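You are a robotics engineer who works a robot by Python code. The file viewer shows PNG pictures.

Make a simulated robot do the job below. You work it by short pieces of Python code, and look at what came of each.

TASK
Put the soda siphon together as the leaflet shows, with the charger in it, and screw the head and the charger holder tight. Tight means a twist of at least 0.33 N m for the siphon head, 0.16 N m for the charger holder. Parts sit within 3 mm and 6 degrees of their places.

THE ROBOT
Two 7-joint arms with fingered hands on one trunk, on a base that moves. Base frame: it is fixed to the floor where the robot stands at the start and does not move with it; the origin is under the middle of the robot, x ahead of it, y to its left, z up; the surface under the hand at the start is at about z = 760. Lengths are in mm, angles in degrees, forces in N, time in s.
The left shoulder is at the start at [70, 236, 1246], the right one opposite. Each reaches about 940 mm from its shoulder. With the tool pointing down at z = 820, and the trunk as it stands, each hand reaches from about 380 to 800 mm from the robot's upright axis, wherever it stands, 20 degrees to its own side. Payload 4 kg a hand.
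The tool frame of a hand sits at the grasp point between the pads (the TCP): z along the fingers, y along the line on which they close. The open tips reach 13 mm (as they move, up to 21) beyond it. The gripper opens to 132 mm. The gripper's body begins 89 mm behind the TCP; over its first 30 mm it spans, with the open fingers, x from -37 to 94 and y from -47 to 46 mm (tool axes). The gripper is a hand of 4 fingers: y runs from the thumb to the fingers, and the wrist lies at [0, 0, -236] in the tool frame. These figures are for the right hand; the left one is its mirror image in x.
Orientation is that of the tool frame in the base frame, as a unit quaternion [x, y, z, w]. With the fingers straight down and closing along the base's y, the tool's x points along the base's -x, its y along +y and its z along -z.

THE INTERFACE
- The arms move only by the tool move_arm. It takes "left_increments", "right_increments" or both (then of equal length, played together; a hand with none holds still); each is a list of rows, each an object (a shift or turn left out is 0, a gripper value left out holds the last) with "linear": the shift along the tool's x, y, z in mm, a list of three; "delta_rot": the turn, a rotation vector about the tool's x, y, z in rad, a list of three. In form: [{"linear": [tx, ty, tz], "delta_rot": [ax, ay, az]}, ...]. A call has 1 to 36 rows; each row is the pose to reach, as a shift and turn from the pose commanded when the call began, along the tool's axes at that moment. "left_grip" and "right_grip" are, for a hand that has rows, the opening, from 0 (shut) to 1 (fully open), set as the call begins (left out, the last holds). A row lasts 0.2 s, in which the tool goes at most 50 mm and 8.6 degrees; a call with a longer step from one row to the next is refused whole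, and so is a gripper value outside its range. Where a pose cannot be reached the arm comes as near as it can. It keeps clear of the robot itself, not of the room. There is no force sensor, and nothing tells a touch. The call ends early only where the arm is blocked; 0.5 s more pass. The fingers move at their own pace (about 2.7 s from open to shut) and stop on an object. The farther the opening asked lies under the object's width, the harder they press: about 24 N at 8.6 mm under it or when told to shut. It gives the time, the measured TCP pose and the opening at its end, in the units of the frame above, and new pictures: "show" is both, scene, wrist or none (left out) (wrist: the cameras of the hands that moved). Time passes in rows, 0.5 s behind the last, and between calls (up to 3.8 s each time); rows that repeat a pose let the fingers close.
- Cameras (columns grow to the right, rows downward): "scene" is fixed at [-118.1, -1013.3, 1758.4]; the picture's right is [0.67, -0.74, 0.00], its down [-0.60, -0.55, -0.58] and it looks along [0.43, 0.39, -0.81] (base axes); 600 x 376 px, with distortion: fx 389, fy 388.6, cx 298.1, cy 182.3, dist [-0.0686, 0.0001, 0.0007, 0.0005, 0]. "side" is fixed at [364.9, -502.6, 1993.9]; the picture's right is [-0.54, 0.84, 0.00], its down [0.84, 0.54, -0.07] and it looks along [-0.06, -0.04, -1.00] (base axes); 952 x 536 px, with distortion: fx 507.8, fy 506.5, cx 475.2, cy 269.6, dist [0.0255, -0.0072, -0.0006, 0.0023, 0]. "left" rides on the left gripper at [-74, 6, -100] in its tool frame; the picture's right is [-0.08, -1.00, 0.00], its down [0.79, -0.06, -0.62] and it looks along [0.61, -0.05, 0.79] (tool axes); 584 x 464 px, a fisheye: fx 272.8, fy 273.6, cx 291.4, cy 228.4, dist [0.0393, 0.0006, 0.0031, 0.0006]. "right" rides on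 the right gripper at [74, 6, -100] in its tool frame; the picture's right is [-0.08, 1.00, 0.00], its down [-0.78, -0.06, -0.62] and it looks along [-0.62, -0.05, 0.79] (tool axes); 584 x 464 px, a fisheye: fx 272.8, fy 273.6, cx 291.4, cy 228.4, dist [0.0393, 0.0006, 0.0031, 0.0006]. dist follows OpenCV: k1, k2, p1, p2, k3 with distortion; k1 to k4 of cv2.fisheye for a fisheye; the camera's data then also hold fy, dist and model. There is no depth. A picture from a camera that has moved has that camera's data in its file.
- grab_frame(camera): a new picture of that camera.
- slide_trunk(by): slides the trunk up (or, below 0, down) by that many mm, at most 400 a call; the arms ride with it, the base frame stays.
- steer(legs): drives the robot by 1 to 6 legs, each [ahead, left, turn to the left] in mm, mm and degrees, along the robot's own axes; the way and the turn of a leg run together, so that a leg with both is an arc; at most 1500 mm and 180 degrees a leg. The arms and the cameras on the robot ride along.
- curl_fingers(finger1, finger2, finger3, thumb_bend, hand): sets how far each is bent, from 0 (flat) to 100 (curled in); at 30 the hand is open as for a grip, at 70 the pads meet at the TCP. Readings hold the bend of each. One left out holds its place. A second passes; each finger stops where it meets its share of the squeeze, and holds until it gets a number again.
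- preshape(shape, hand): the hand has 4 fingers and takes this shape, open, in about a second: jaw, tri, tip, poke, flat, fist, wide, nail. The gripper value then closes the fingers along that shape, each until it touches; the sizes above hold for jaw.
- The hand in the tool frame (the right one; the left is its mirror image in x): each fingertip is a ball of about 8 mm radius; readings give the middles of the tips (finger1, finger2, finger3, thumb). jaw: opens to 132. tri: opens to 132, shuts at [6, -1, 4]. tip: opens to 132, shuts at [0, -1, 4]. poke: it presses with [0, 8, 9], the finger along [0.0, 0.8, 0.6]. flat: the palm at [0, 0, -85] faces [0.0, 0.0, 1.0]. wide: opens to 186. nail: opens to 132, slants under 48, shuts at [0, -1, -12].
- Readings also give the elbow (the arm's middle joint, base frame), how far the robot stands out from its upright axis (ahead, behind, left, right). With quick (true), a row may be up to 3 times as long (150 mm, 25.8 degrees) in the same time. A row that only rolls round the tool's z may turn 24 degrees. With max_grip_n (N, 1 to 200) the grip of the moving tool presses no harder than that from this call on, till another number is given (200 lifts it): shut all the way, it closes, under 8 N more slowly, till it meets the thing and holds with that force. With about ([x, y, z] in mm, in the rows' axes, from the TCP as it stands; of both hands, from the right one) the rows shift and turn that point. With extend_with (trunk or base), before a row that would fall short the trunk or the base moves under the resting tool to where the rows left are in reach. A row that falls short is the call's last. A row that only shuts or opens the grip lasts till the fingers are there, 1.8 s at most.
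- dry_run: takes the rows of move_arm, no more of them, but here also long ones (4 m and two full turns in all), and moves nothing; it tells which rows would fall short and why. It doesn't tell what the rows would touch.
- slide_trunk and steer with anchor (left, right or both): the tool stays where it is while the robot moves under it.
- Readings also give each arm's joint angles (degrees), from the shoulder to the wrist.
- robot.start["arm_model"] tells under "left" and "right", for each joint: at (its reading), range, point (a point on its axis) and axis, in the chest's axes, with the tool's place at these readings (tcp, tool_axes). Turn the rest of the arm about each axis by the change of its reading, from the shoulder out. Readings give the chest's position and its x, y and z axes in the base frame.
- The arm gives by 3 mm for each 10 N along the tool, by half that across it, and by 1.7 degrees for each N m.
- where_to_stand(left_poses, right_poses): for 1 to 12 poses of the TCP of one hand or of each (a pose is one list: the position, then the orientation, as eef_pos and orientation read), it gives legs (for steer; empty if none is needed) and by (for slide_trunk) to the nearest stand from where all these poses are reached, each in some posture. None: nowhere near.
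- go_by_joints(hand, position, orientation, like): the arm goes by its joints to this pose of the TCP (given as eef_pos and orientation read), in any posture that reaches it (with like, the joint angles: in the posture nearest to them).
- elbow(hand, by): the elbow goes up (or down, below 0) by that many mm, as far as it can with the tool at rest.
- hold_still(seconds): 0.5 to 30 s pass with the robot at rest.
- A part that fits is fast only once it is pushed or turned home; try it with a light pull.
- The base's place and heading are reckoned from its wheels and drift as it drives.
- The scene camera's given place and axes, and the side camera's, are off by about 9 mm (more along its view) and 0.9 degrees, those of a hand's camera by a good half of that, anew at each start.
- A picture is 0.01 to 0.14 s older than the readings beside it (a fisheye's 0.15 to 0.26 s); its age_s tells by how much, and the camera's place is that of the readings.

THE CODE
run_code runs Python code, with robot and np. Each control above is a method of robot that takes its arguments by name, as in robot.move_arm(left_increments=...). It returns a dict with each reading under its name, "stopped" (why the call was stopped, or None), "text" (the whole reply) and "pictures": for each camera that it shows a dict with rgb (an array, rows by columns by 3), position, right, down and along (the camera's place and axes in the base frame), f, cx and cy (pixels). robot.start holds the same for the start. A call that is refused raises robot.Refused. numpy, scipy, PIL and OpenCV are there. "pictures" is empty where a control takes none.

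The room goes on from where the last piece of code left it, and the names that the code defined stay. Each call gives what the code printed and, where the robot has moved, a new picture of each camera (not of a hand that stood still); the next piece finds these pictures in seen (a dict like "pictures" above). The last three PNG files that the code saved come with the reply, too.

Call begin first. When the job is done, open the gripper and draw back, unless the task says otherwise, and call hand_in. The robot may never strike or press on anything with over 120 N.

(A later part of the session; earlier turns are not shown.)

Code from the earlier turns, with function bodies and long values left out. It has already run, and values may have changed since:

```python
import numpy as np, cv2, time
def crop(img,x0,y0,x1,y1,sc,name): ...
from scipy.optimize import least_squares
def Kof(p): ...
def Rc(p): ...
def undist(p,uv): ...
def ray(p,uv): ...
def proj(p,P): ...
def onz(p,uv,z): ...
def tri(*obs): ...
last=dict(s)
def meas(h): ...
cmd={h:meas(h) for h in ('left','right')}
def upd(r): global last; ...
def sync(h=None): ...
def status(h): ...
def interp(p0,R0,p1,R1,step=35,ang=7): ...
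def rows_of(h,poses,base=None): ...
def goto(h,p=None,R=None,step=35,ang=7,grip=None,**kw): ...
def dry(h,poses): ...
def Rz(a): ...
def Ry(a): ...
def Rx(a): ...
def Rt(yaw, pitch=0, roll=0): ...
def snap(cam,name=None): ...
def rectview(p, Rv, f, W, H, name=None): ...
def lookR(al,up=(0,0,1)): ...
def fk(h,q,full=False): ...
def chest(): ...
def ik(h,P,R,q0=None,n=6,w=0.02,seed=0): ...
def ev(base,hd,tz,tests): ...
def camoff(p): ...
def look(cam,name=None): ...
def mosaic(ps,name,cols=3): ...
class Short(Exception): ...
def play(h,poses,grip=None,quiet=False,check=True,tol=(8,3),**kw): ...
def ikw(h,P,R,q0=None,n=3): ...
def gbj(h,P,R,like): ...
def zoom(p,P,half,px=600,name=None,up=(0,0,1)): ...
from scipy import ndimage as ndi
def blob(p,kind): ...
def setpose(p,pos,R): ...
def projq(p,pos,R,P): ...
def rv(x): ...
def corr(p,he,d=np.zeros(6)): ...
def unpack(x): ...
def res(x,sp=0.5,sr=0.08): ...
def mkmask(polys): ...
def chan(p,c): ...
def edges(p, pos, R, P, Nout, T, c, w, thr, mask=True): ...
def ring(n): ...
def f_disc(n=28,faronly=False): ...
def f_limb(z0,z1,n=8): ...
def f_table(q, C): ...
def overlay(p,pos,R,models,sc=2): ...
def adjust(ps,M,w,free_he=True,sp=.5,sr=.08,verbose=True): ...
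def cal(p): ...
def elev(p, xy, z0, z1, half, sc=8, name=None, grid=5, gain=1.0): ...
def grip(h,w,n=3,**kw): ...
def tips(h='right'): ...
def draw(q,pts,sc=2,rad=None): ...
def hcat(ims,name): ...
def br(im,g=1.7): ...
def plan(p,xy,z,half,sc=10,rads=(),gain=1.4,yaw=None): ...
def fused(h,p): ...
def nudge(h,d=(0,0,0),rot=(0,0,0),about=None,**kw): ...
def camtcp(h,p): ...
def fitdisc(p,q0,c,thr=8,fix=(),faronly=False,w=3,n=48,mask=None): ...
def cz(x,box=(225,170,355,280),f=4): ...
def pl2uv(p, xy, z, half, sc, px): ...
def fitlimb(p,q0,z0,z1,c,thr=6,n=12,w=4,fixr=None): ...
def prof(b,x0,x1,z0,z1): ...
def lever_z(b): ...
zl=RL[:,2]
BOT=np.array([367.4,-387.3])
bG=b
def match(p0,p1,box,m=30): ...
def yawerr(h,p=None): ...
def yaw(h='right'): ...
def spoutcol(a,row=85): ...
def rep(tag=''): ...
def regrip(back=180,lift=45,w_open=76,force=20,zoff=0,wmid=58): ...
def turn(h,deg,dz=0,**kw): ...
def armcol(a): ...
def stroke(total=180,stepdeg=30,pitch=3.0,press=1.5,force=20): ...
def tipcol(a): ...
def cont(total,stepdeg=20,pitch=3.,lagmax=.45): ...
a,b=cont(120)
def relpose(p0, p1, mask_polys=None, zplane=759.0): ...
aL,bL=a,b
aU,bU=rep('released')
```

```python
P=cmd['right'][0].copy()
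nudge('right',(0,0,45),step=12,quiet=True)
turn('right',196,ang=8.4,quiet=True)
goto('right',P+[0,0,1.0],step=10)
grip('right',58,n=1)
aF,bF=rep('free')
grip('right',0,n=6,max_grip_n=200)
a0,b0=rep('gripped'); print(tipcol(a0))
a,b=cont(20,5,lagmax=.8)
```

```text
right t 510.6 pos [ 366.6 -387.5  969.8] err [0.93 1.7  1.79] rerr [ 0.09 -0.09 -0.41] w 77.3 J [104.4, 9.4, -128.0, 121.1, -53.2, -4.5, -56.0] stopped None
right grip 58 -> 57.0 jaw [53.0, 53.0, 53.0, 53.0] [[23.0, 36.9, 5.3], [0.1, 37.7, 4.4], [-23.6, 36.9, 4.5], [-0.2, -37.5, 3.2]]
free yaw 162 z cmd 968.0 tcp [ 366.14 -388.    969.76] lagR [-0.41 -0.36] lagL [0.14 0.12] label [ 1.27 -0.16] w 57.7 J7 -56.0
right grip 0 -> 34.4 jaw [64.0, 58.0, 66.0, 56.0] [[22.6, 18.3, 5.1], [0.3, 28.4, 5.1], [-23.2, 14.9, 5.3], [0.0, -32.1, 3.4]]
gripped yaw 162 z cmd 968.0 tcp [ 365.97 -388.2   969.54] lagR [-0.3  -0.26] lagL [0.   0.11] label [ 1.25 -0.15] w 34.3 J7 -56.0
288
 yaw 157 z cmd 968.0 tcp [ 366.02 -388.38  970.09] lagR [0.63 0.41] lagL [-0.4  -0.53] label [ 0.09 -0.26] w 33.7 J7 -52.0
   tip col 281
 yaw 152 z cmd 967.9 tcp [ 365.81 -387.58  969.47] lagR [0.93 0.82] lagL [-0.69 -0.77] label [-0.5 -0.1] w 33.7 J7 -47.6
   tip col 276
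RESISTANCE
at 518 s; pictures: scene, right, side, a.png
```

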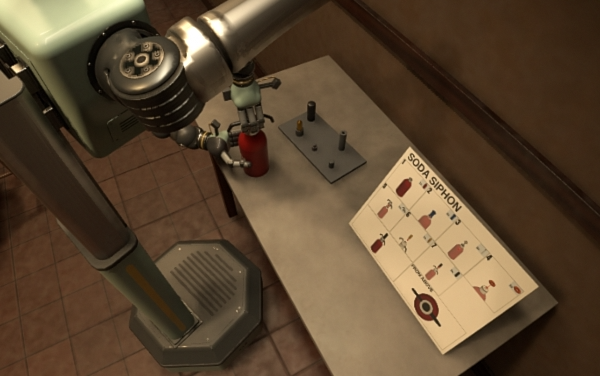

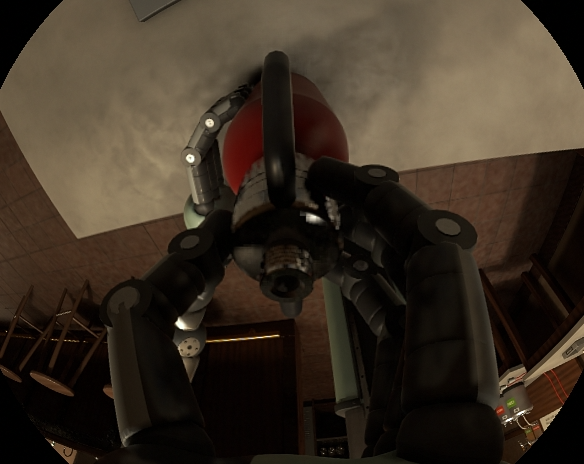

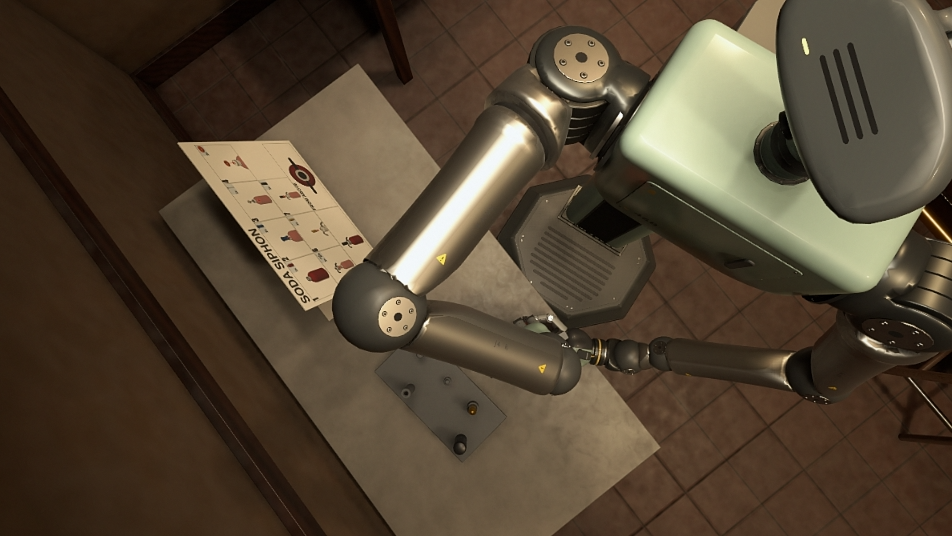

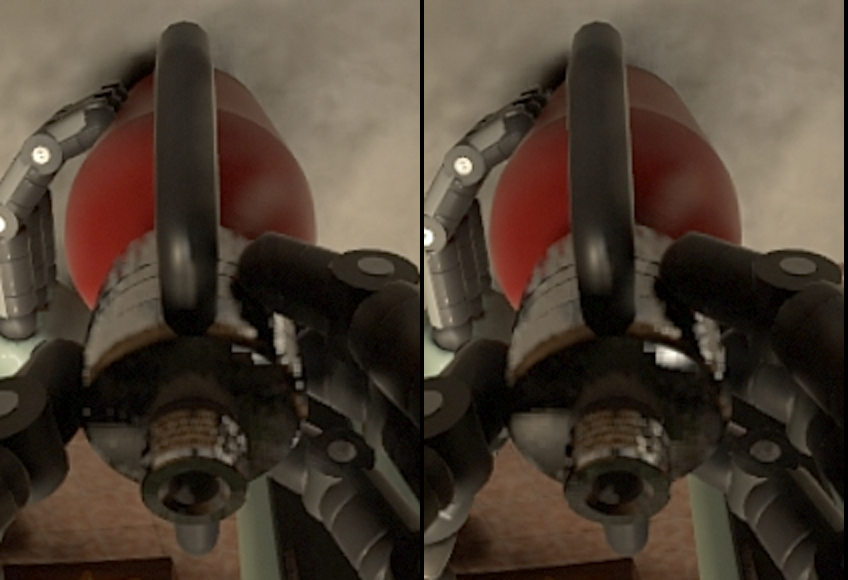

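```python
aL,bL=a,b
grip('right',76,n=2)
aU,bU=rep('released')
print(relpose(aL,aU),tipcol(aU))
nudge('right',(0,0,75),step=12)
a=look('right')
hcat([plan(a,BOT,1002,25,10,(9.2,6),gain=2),cz(aU,(190,40,400,330),2)],'a.png')
```

```text
right grip 76 -> 77.6 jaw [47.0, 47.0, 47.0, 47.0] [[22.8, 46.5, 4.3], [-0.5, 46.4, 6.3], [-23.0, 46.3, 4.9], [-0.3, -49.2, 3.1]]
released yaw 152 z cmd 967.9 tcp [ 367.04 -388.26  969.48] lagR [-0.12 -0.06] lagL [ 0.07 -0.23] label [ 0.79 -0.17] w 77.0 J7 -46.8
(array([ 0.04, -0.  , -0.96, -0.44, -1.15, -0.16]), 191, 0.09) 266
right t 522.1 pos [ 365.5 -388.1 1044.1] err [-0.17  1.1   1.18] rerr [-0.05 -0.16 -0.12] w 77.0 J [112.6, 13.2, -120.8, 126.8, -58.1, 3.9, -43.2] stopped None
at 523 s; pictures: scene, right, side, a.png
```

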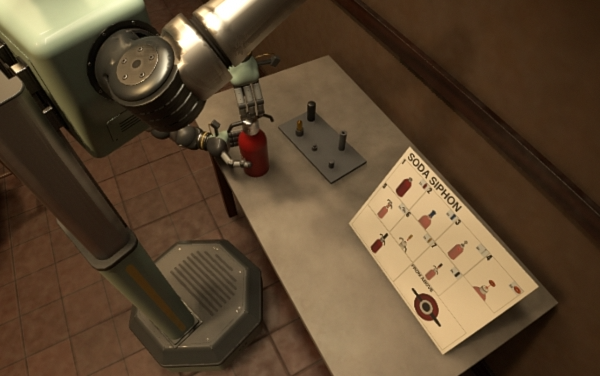

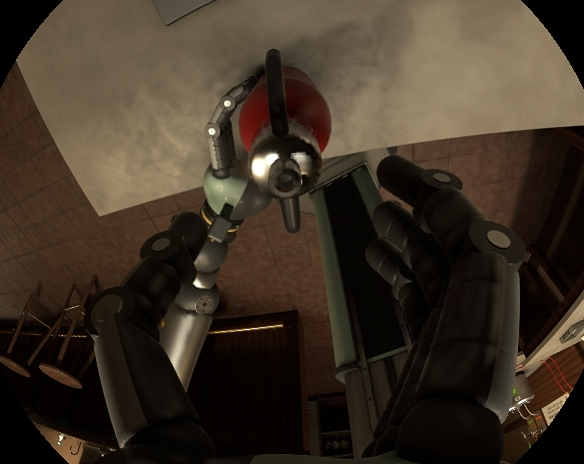

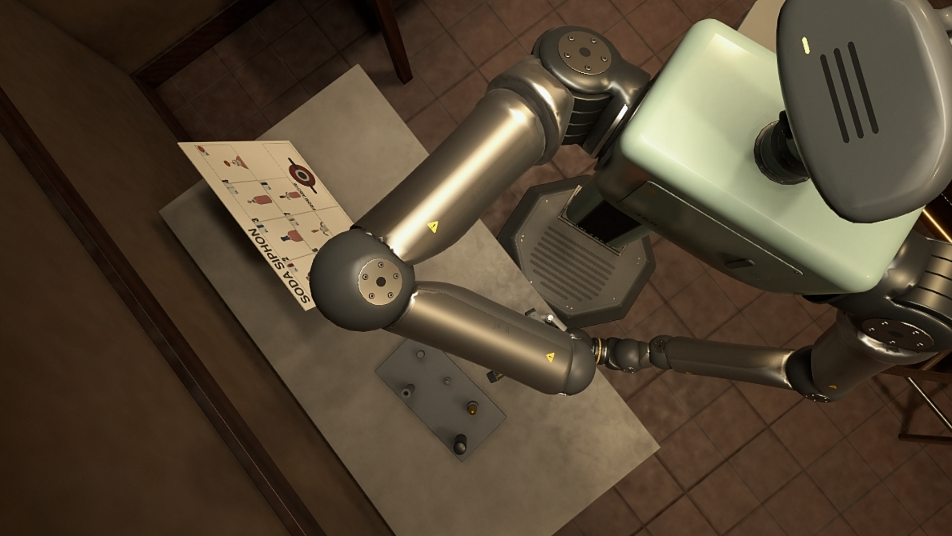

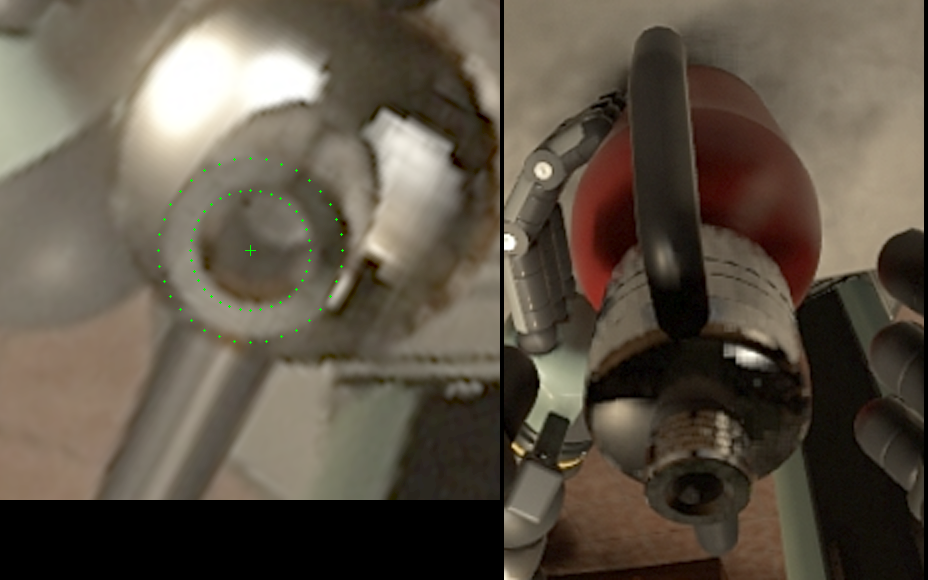

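```python
def armhead(a,zs=None):
    q=cal(a); g=cv2.GaussianBlur(a['rgb'].astype(np.float32).sum(2),(0,0),.7); c=tipcol(a); cs=[]
    for row in range(60,70):
        v=g[row]; d=np.gradient(v); l=c-20+np.argmin(d[c-20:c]); r=c+np.argmax(d[c:c+20])
        sub=lambda k: k+.5*(d[k-1]-d[k+1])/(d[k-1]-2*d[k]+d[k+1])
        cs.append(((sub(l)+sub(r))/2,row))
    return np.mean(cs,0)
def sockc(a,z):
    return plan(a,BOT,z,16,16,(9.2,6),gain=2.2)
for nm,x in(('free',aF),('grip',a0),('loaded',aL),('released',aU)):
    uv=armhead(x); P=onz(cal(x),uv,952.); print(nm,uv,P,np.degrees(np.arctan2(P[1]-BOT[1],P[0]-BOT[0])))
hcat([sockc(x,1001.5) for x in(aF,aL,aU)],'a.png')
```

```text
free [288.69  64.5 ] [ 427.66 -414.7   952.  ] -24.454833172477855
grip [288.22  64.5 ] [ 427.55 -414.64  952.  ] -24.44518734299411
loaded [276.22  64.5 ] [ 424.23 -418.89  952.  ] -29.067466760589454
released [266.25  64.5 ] [ 427.82 -418.02  952.  ] -26.949853689482413
at 523 s; pictures: a.png
```

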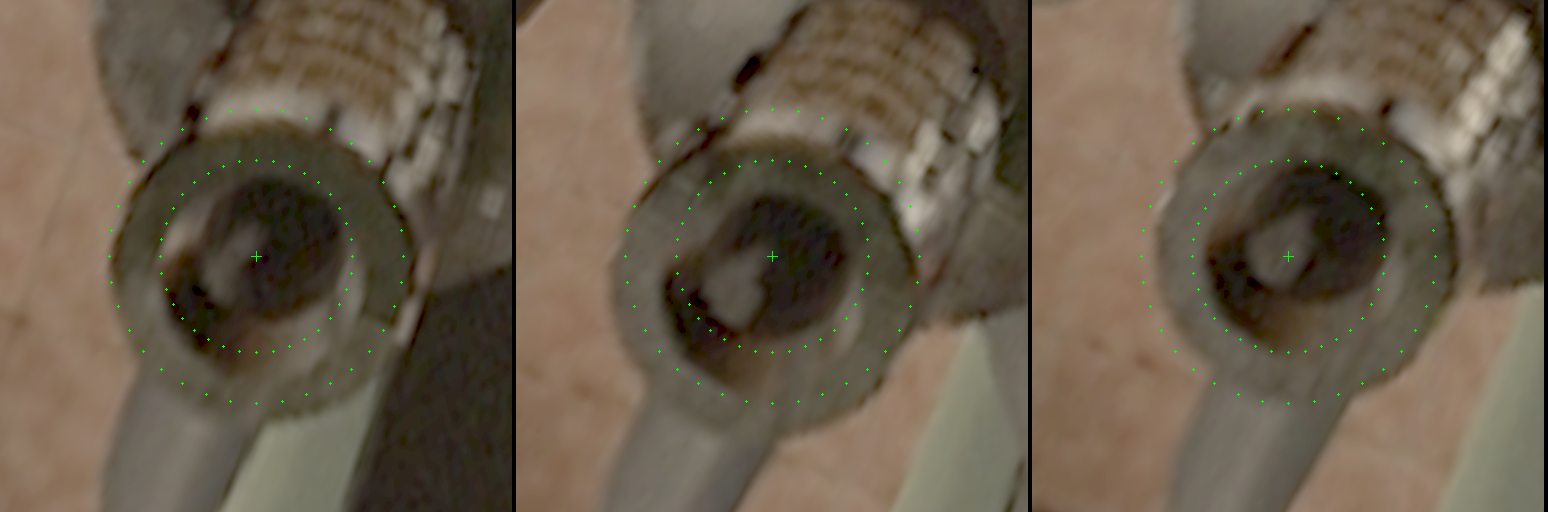

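```python
grip('left',100,n=2); grip('left',132,n=1)
goto('left',cmd['left'][0]-zl*125,step=15)
goto('left',[320,-250,960],Rt(-72,98))
upd(robot.preshape(shape='wide',hand='left'))
OBS2=(np.array([367,-270,995.]),Rt(-90,110))
goto('left',*OBS2)
b=look('left'); a=look('right'); print(fitlimb(b,[*BOT,42.5],800,870,'red'))
hcat([elev(b,BOT,910,1030,75,7,gain=1.6)],'a.png')
```

```text
left grip 100 -> 98.0 jaw [40.0, 40.0, 39.0, 41.0] [[-22.2, 58.0, 5.6], [0.4, 58.2, 5.8], [23.4, 58.1, 4.9], [0.4, -60.5, 3.8]]
left grip 132 -> 131.3 jaw [30.0, 30.0, 29.0, 30.0] [[-21.9, 73.4, 4.8], [0.1, 74.8, 5.2], [22.0, 74.8, 4.6], [0.3, -76.3, 4.1]]
left t 527.8 pos [ 314.5 -271.4  834.3] err [ 0.46  3.01 -0.7 ] rerr [-0.02  0.11  0.07] w 131.6 J [1.8, 43.3, -74.5, 80.9, 19.2, 46.4, 116.7] stopped None
left t 529.1 pos [ 319.1 -246.5  961.6] err [-0.9  3.5  1.6] rerr [ 0.04  0.05 -0.07] w 131.6 J [5.6, 57.7, -73.9, 100.1, 16.5, 49.2, 120.6] stopped None
left t 531.3 pos [ 364.4 -266.4  995.8] err [-2.6  3.6  0.8] rerr [-0.1   0.05 -0.07] w 184.4 J [21.2, 47.7, -75.5, 85.2, 2.7, 70.4, 126.0] stopped None
(array([ 368.25, -387.31,   42.84]), 24, 0.06)
at 532 s; pictures: scene, left, side, a.png
```

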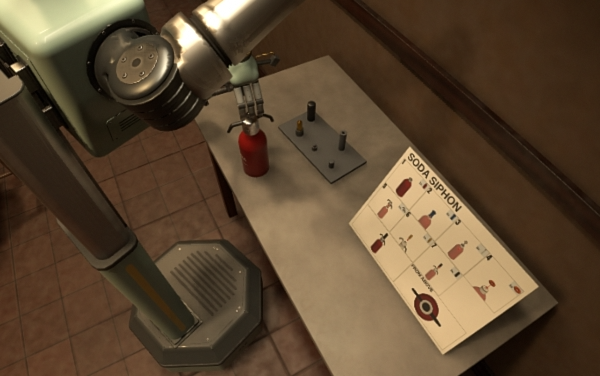

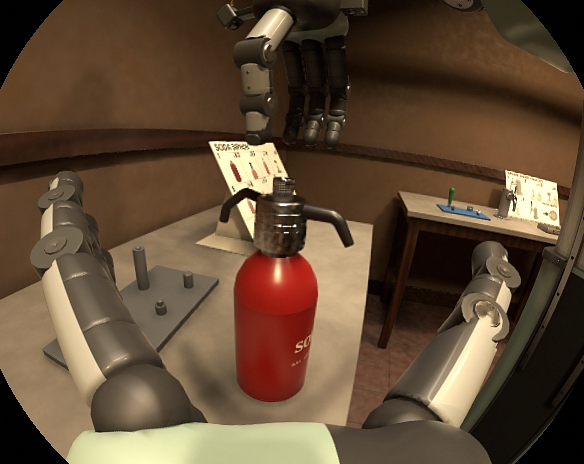

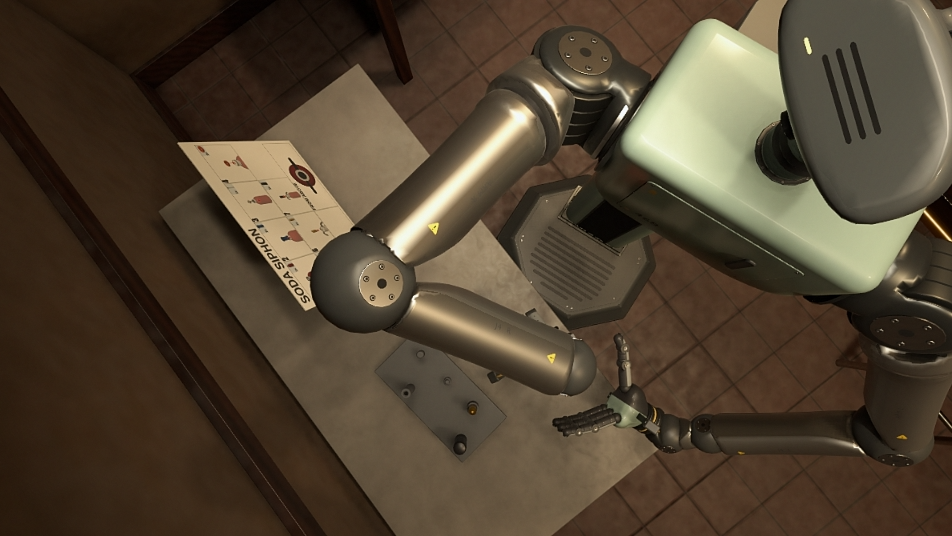

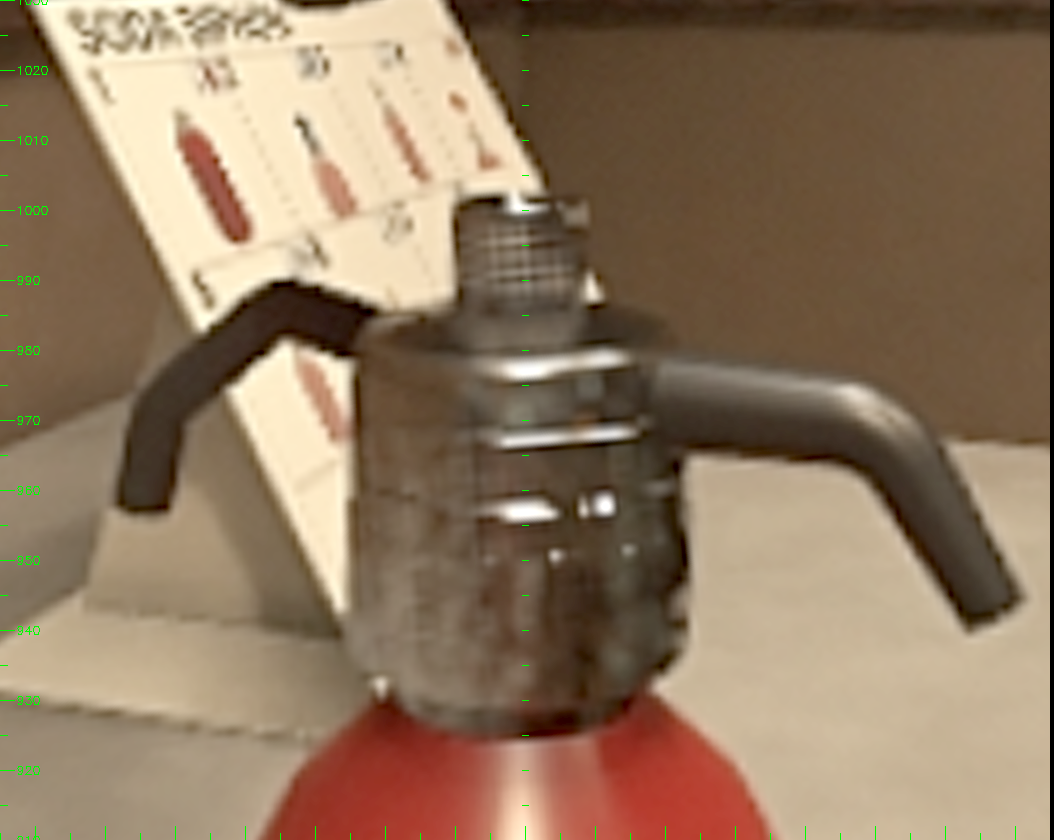

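```python
CHG=np.array([563.6,-398.9]); RC_=Rt(70)@Rx(-3)
nudge('right',(0,0,20))
upd(robot.preshape(shape='tip',hand='right')); grip('right',40,n=1,max_grip_n=6)
goto('right',[480,-440,1070],Rt(100)@Rx(-3))
goto('right',[CHG[0],CHG[1],1020],RC_)
goto('right',[CHG[0],CHG[1],860],RC_,step=25)
a=look('right'); Pc,Rcam=camtcp('right',a); print(fused('right',a)[0],Pc)
print(fitlimb(a,[*CHG,8.5],802,820,'gold',4))
hcat([plan(a,CHG,835,25,10,(2,),gain=1.6),plan(a,CHG,796,25,10,(14,9.5),gain=1.6),elev(a,CHG,760,860,25,7)],'a.png')
```

```text
right t 533.4 pos [ 365.7 -385.3 1063.9] err [0.03 3.9  0.98] rerr [-0.19 -0.24 -0.01] w 77.0 J [114.7, 14.0, -118.9, 127.6, -59.1, 6.5, -42.5] stopped None
right grip 40 -> 41.7 tip [0.0, 59.0, 5.0, 57.0] [[22.6, 102.6, -12.8], [0.8, 26.8, 4.2], [-23.4, 98.4, -8.0], [-0.9, -30.8, 2.4]]
right t 539.3 pos [ 479.9 -440.5 1070.5] err [-0.1 -0.5  0.5] rerr [-0.05 -0.24 -0.34] w 41.7 J [112.6, 22.6, -121.8, 108.5, -63.1, 15.3, -16.4] stopped None
right t 540.8 pos [ 564.3 -398.6 1021.8] err [0.7 0.3 1.8] rerr [ 0.21  0.01 -0.3 ] w 41.7 J [101.6, 12.8, -120.0, 83.1, -63.6, 17.3, 1.2] stopped None
right t 542.8 pos [ 565.9 -397.7  861.3] err [2.3 1.2 1.3] rerr [ 0.34 -0.18 -0.21] w 41.7 J [83.2, 6.1, -125.4, 65.0, -54.0, 11.0, -5.9] stopped None
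[ 565.81 -397.23  861.99] [ 565.62 -396.96  862.59]
(array([ 563.  , -398.67,    8.9 ]), 20, 0.04)
at 543 s; pictures: scene, right, side, a.png
```

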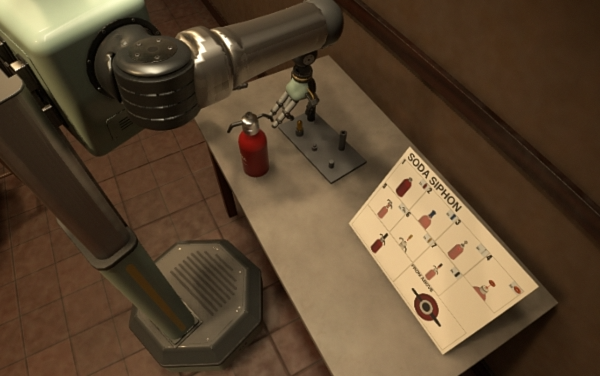

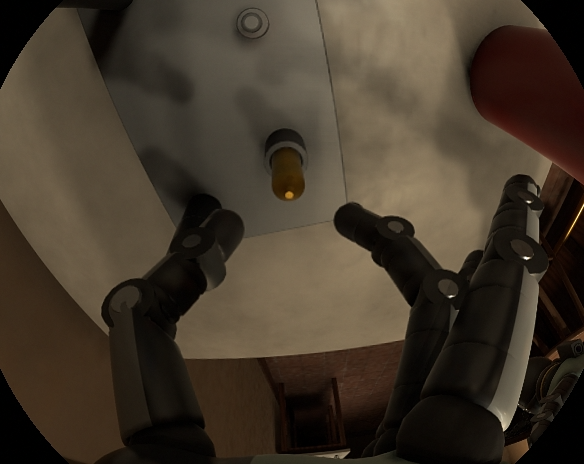

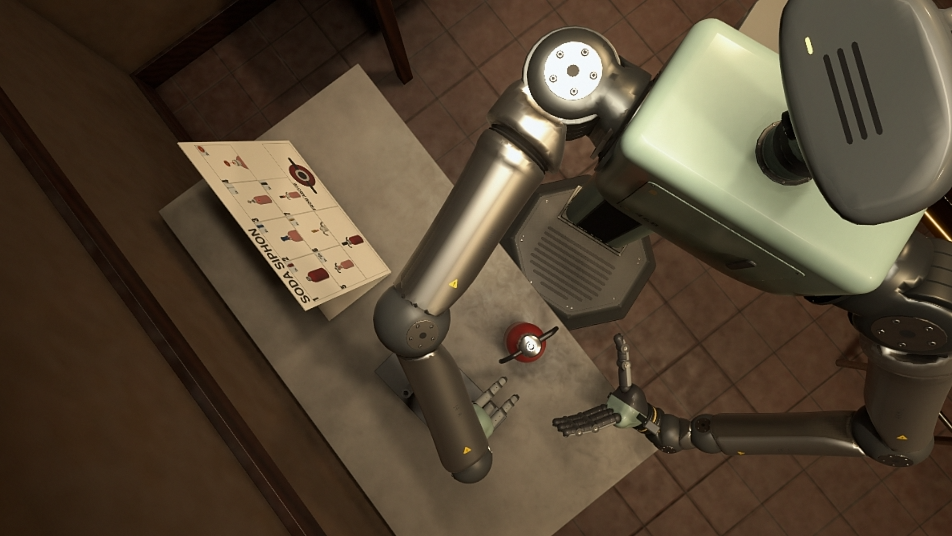

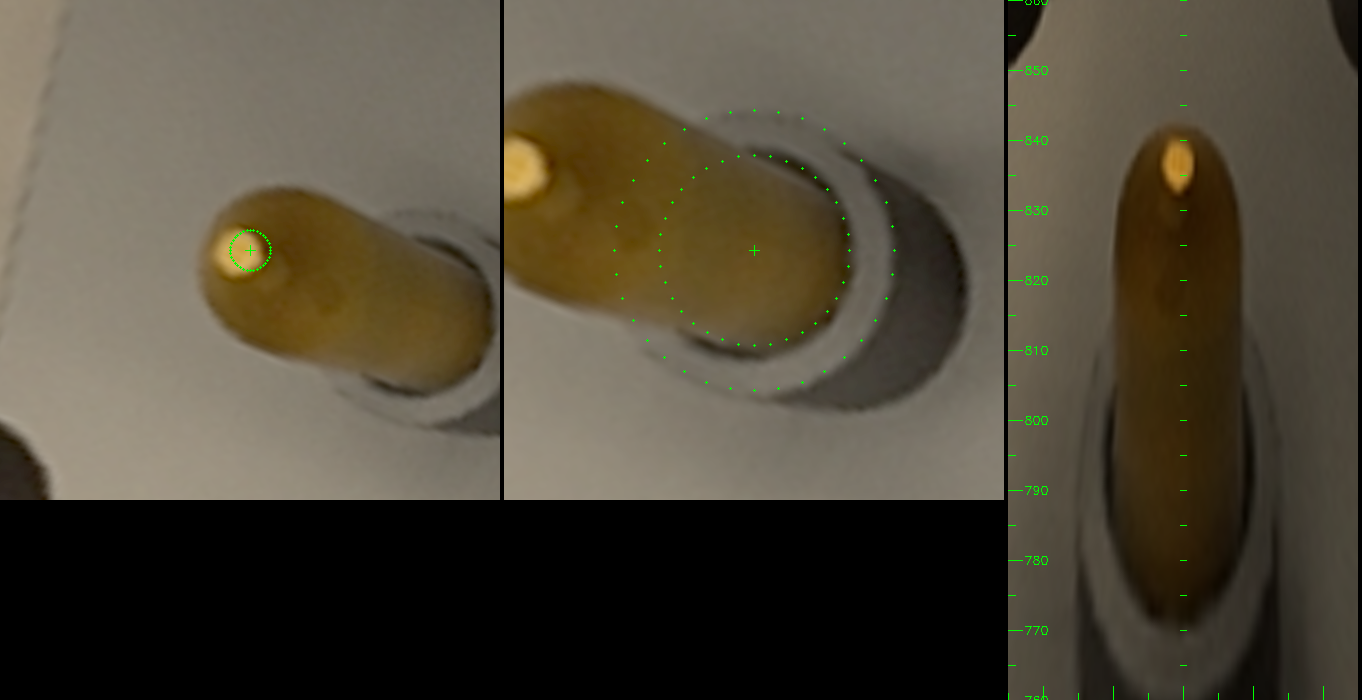

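```python
nudge('right',(-1.7,-1.4,-40.5),step=8)
grip('right',25,n=1)
a=look('right'); Pc,Rcam=camtcp('right',a); print(fused('right',a)[0],Pc)
def fittip(a,xy,z):
    q=cal(a); u=proj(q,[xy[0],xy[1],z]); x0,y0=int(u[0])-12,int(u[1])-12; g=a['rgb'][y0:y0+25,x0:x0+25].astype(float).sum(2)
    m=g>(g.max()+np.median(g))/2; yy,xx=np.nonzero(m); return onz(q,(xx.mean()+x0,yy.mean()+y0),z)
T=fittip(a,CHG,835.5); print(T,Rcam.T@(np.r_[T[:2],817]-Pc)); q=fitlimb(a,[*CHG,8.9],800,808,'gold',4); print(q)
hcat([plan(a,CHG,835.5,25,10,(2,),gain=1.6),plan(a,CHG,796,25,10,(14,10.3),gain=1.6),plan(a,CHG,817,35,8,(8.9,),gain=1.6)],'a.png')
```

```text
right t 545.1 pos [ 563.9 -399.6  820.5] err [2.  0.7 1. ] rerr [ 0.34 -0.18 -0.21] w 41.7 J [78.3, 4.0, -127.1, 58.6, -51.3, 11.0, -8.2] stopped None
right grip 25 -> 24.0 tip [4.0, 64.0, 4.0, 62.0] [[23.3, 99.0, -9.4], [0.1, 18.6, 4.2], [-22.6, 98.7, -7.8], [-0.2, -20.8, 2.2]]
[ 564.32 -398.65  820.16] [ 564.63 -397.71  819.72]
[ 565.27 -395.26  835.5 ] [-2.5   0.11  2.75]
(array([ 563.7 , -398.94,    9.02]), 12, 0.22)
at 547 s; pictures: scene, right, side, a.png
```

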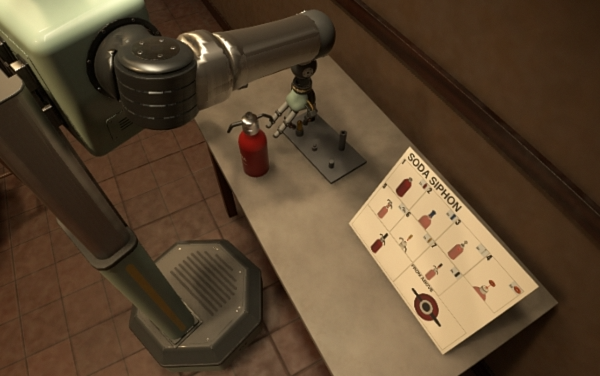

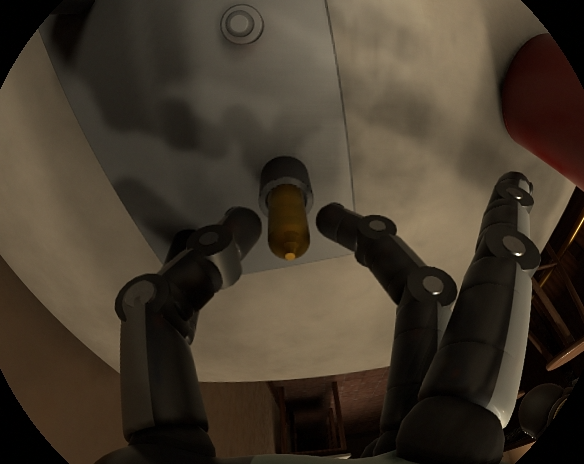

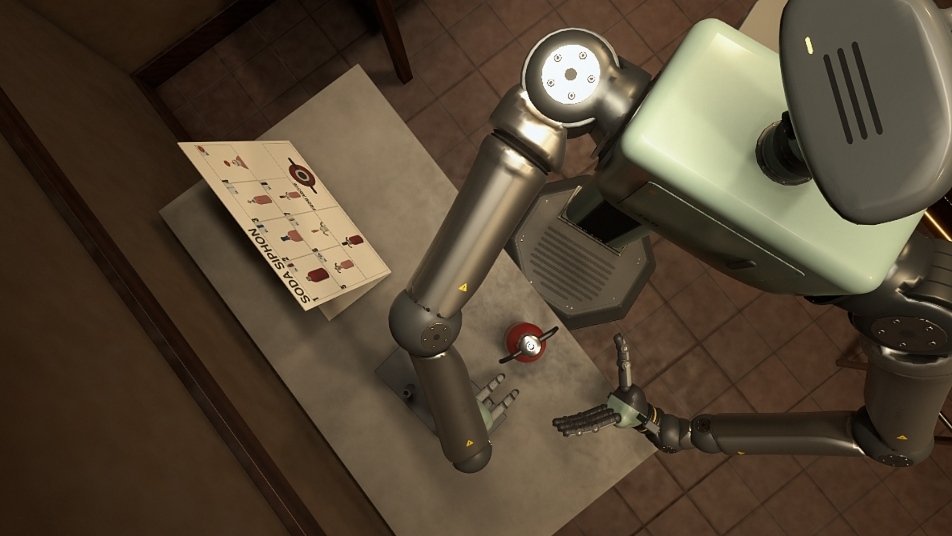

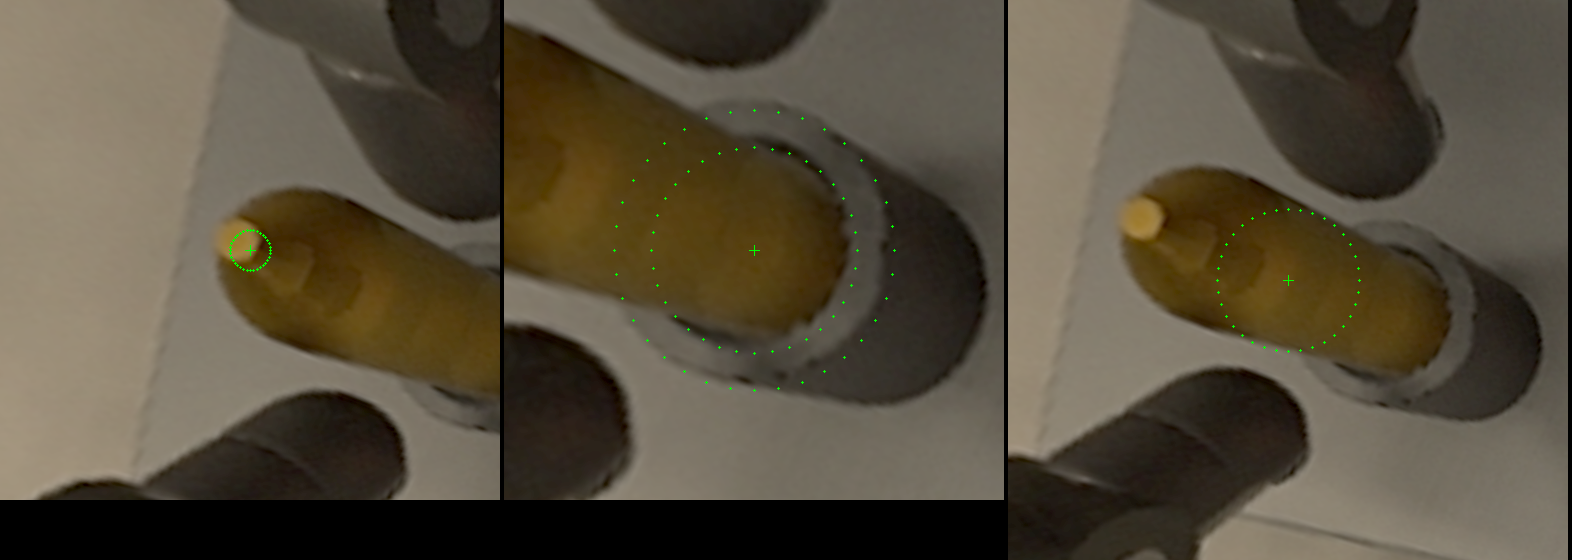

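```python
grip('right',0,n=6,max_grip_n=6)
a1=look('right')
nudge('right',(0,0,45),step=6)
a2=look('right'); print(last['right_width'])
goto('right',[CHG[0],CHG[1],1075],step=25)
goto('right',[BOT[0]-1.5,BOT[1]-2,1075],Rt(90)@Rx(-3),step=22)
nudge('right',(0,0,-14),step=5)
a=look('right'); b=look('left'); Pc,Rcam=camtcp('right',a); print(fused('right',a)[0],Pc,last['right_width'])
hcat([np.vstack([cz(a1,(225,150,355,280),3),cz(a2,(225,150,355,280),3)]),elev(b,BOT,975,1090,32,8,gain=1.6),elev(a,BOT,960,1090,30,7,gain=1.8)],'a.png')
```

```text
right grip 0 -> 14.9 tip [24.0, 66.0, 26.0, 65.0] [[22.9, 81.6, 3.1], [0.5, 14.8, 5.1], [-23.1, 77.4, 3.8], [0.0, -16.7, 3.4]]
right t 552.0 pos [ 564.4 -400.1  867.2] err [2.5 0.2 2.7] rerr [ 0.34 -0.18 -0.21] w 14.9 J [83.5, 7.3, -124.3, 66.6, -54.9, 9.9, -6.0] stopped None
14.9
right t 554.6 pos [ 564.4 -398.9 1075.7] err [0.8 0.  0.7] rerr [ 0.05  0.04 -0.2 ] w 14.9 J [105.3, 14.2, -114.8, 84.4, -70.4, 19.6, 0.3] stopped None
right t 557.0 pos [ 366.8 -387.8 1078.5] err [0.9 1.5 3.5] rerr [ 0.07 -0.   -0.33] w 14.9 J [107.2, 20.1, -108.3, 126.1, -69.8, 8.8, 15.1] stopped None
right t 557.8 pos [ 367.  -387.7 1061.5] err [1.1 1.6 0.5] rerr [ 0.07  0.16 -0.33] w 14.9 J [105.4, 19.5, -109.6, 125.3, -69.2, 6.7, 14.6] stopped None
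[ 366.7  -386.48 1062.22] [ 366.4  -385.16 1062.64] 14.9
at 559 s; pictures: scene, right, side, a.png
```

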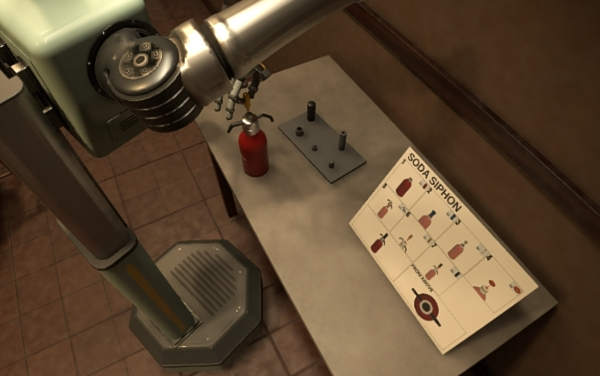

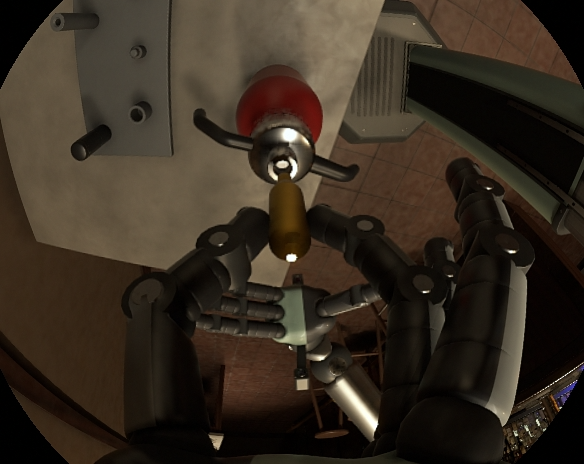

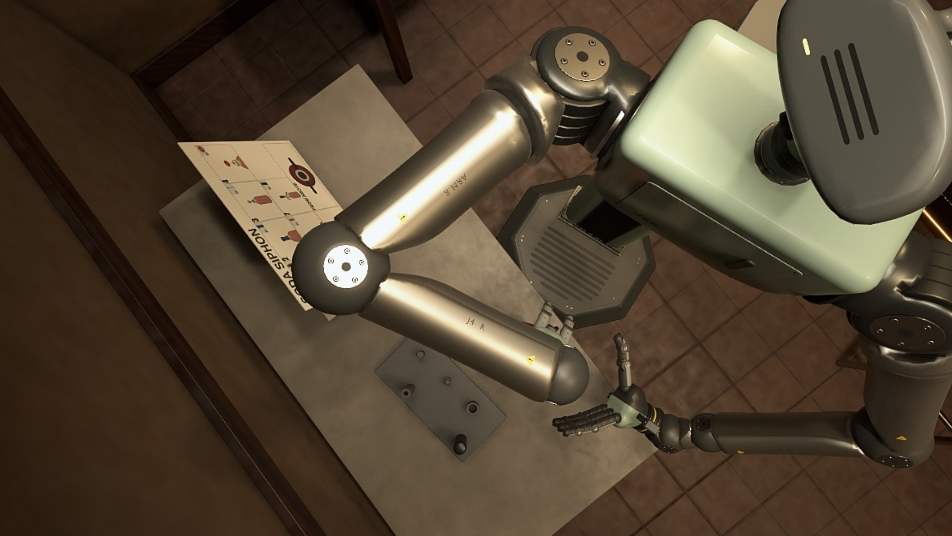

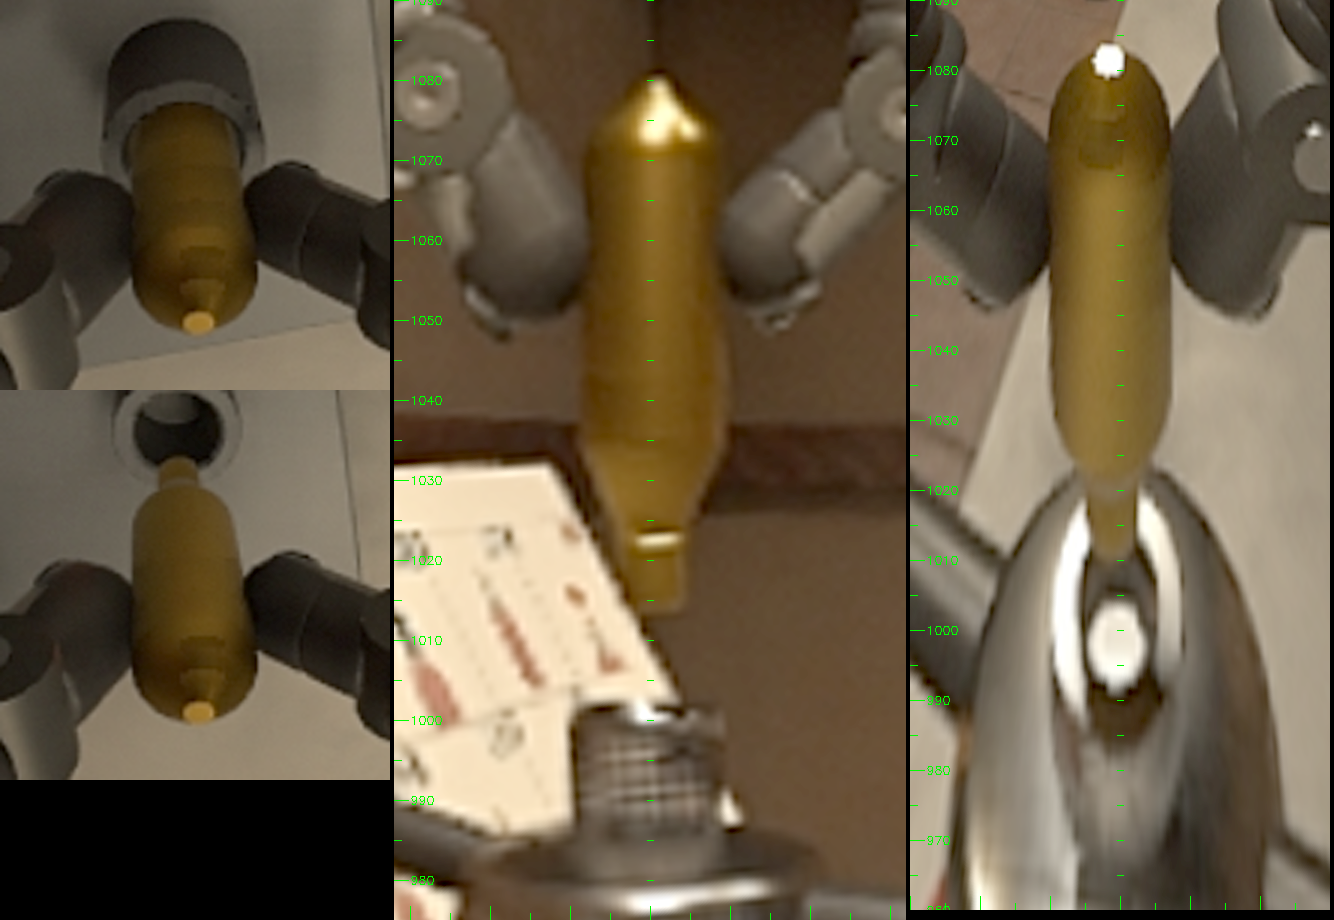

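```python
hcat([plan(a,BOT,1000.7,16,16,(9.2,5.8),gain=1.8),plan(a,BOT,1014.2,16,16,(4,),gain=1.8),plan(a,BOT,1079.7,16,16,(2.4,),gain=1.8)],'a.png')
```

```text
at 559 s; pictures: a.png
```

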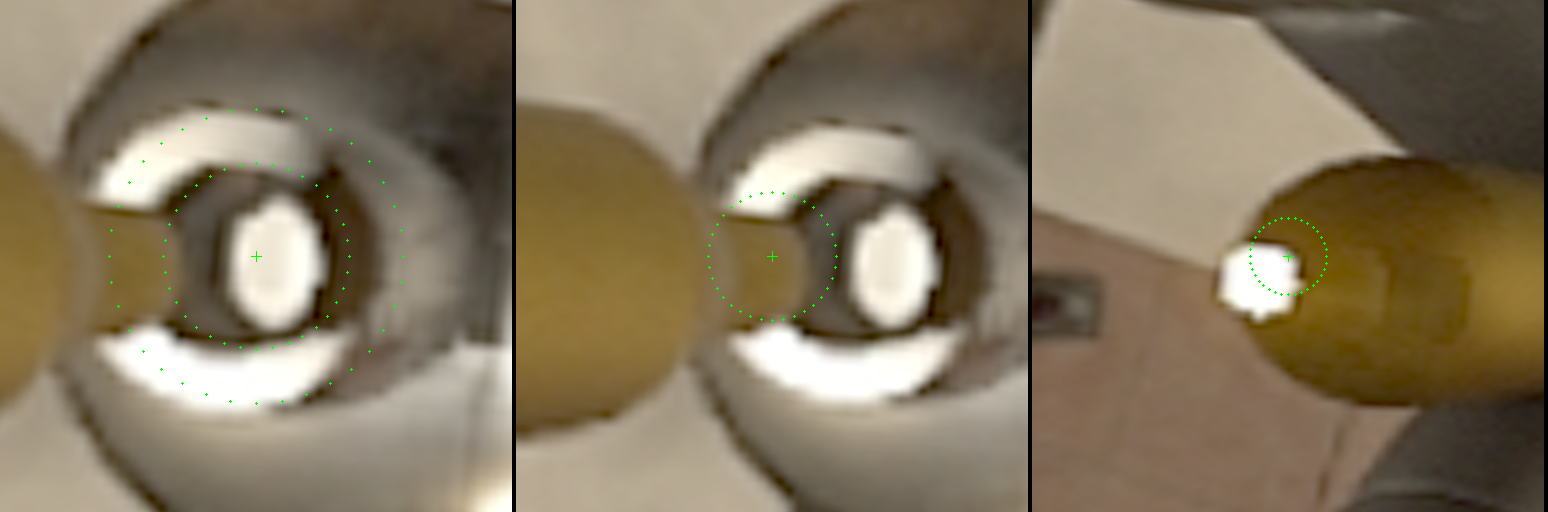

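```python
def tipz(b,z0=1050,z1=1085):
    im=elev(b,BOT,z0,z1,12,8,gain=1.,grid=1000).astype(float); v=(im[...,0]+im[...,1]).max(1) if False else (im[:,40:150,0]+im[:,40:150,1]).max(1)
    k=np.nonzero(v>(v[:8].mean()+v.max())/2)[0][0]; return z1-(k+.5)/8
print(tipz(b))
nudge('right',(0.6,-0.4,-8),step=3)
ims=[]
for dz in(-8,-3,-2):
    nudge('right',(0,0,dz),step=1.5,quiet=True); b=look('left'); print(cmd['right'][0],meas('right')[0],tipz(b,1045,1080)); ims.append(elev(b,BOT,975,1080,32,8,gain=1.6))
hcat(ims,'a.png')
```

```text
1079.5625
right t 559.9 pos [ 367.2 -388.  1053.5] err [0.7 1.7 0.5] rerr [ 0.07  0.16 -0.41] w 14.9 J [104.4, 19.4, -110.3, 125.0, -68.9, 5.4, 14.2] stopped None
[ 366.5 -389.7 1045. ] [ 366.6 -389.8 1045.4] 1062.6875
[ 366.5 -389.7 1042. ] [ 366.8 -388.1 1042.5] 1059.5625
[ 366.5 -389.7 1040. ] [ 367.6 -388.2 1040.9] 1057.4375
at 564 s; pictures: scene, right, side, a.png
```

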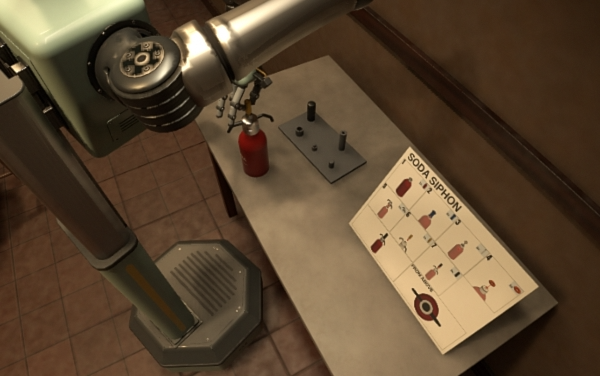

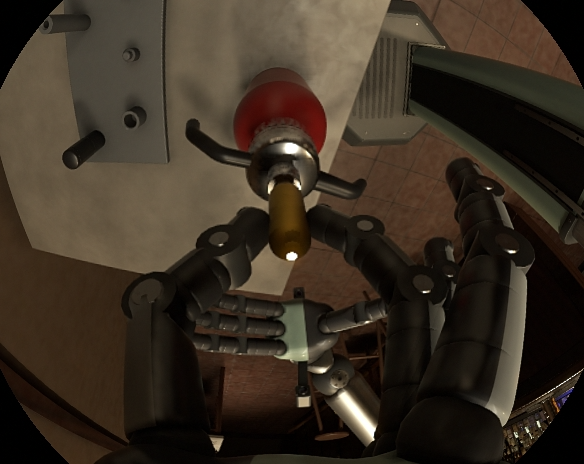

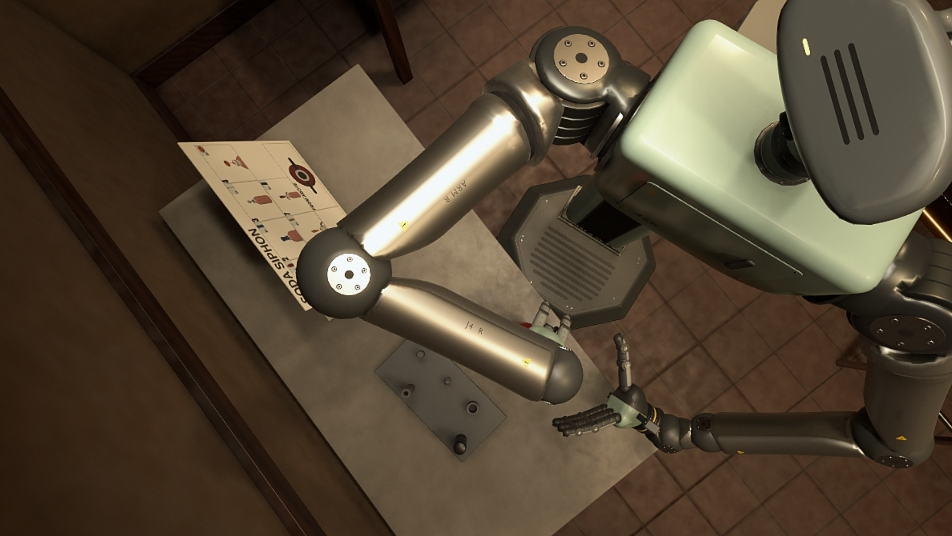

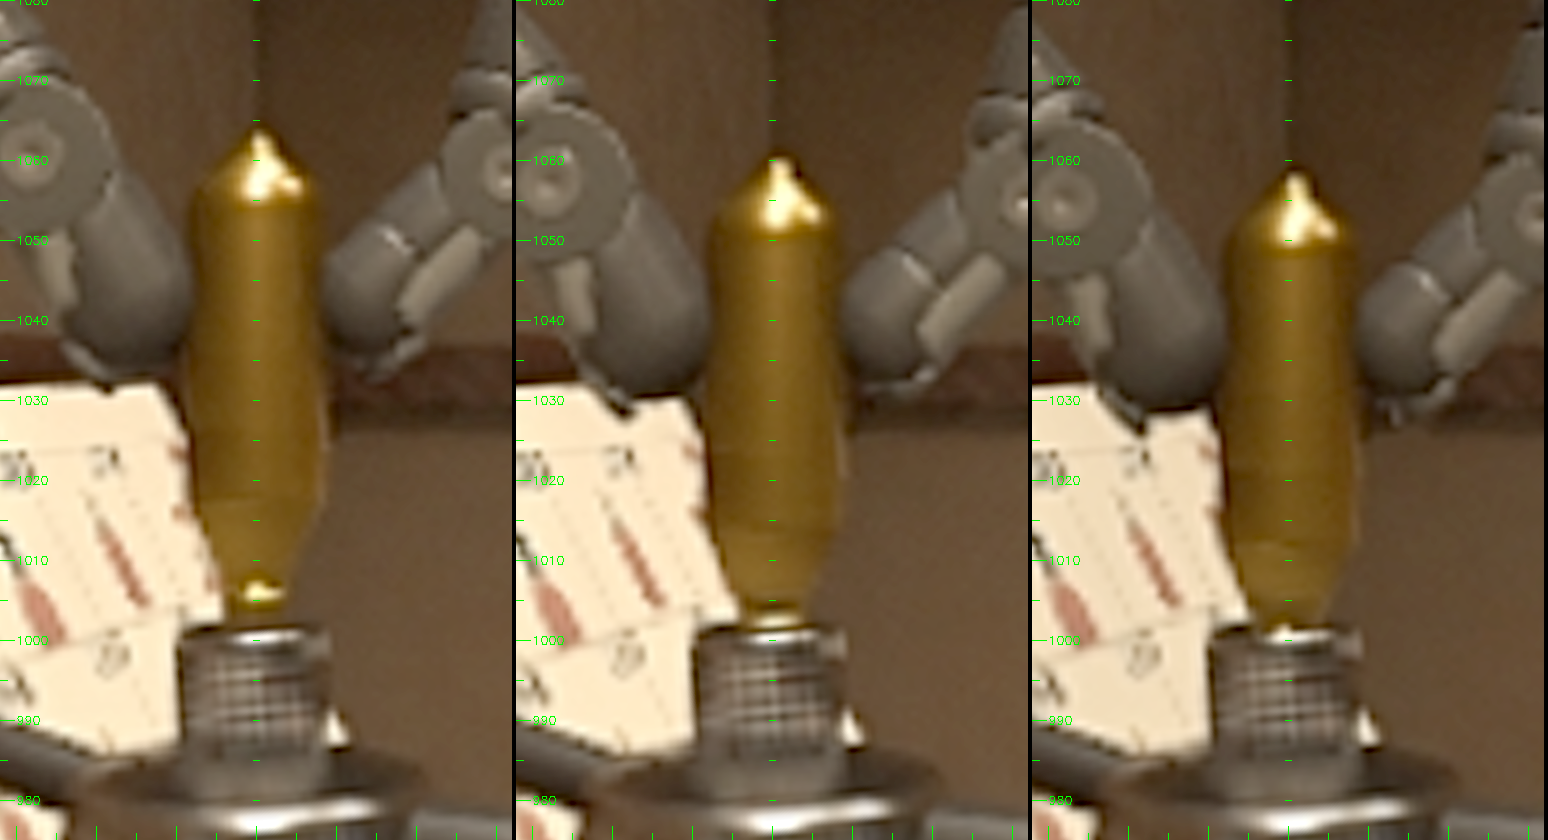

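```python
ims=[]; z_=tipz(b,1040,1075)
for i in range(6):
    nudge('right',(0,0,-1.2),step=1,quiet=True); b=look('left'); z=tipz(b,1040,1075); print(cmd['right'][0],meas('right')[0],z); ims.append(elev(b,BOT,975,1080,32,8,gain=1.6))
    if z_-z<0.45: break
    z_=z
hcat(ims[-3:],'a.png')
```

```text
[ 366.5 -389.7 1038.8] [ 368.7 -388.4 1040. ] 1056.8125
[ 366.5 -389.7 1037.6] [ 367.7 -386.2 1038.8] 1056.9375
at 567 s; pictures: scene, side, a.png
```

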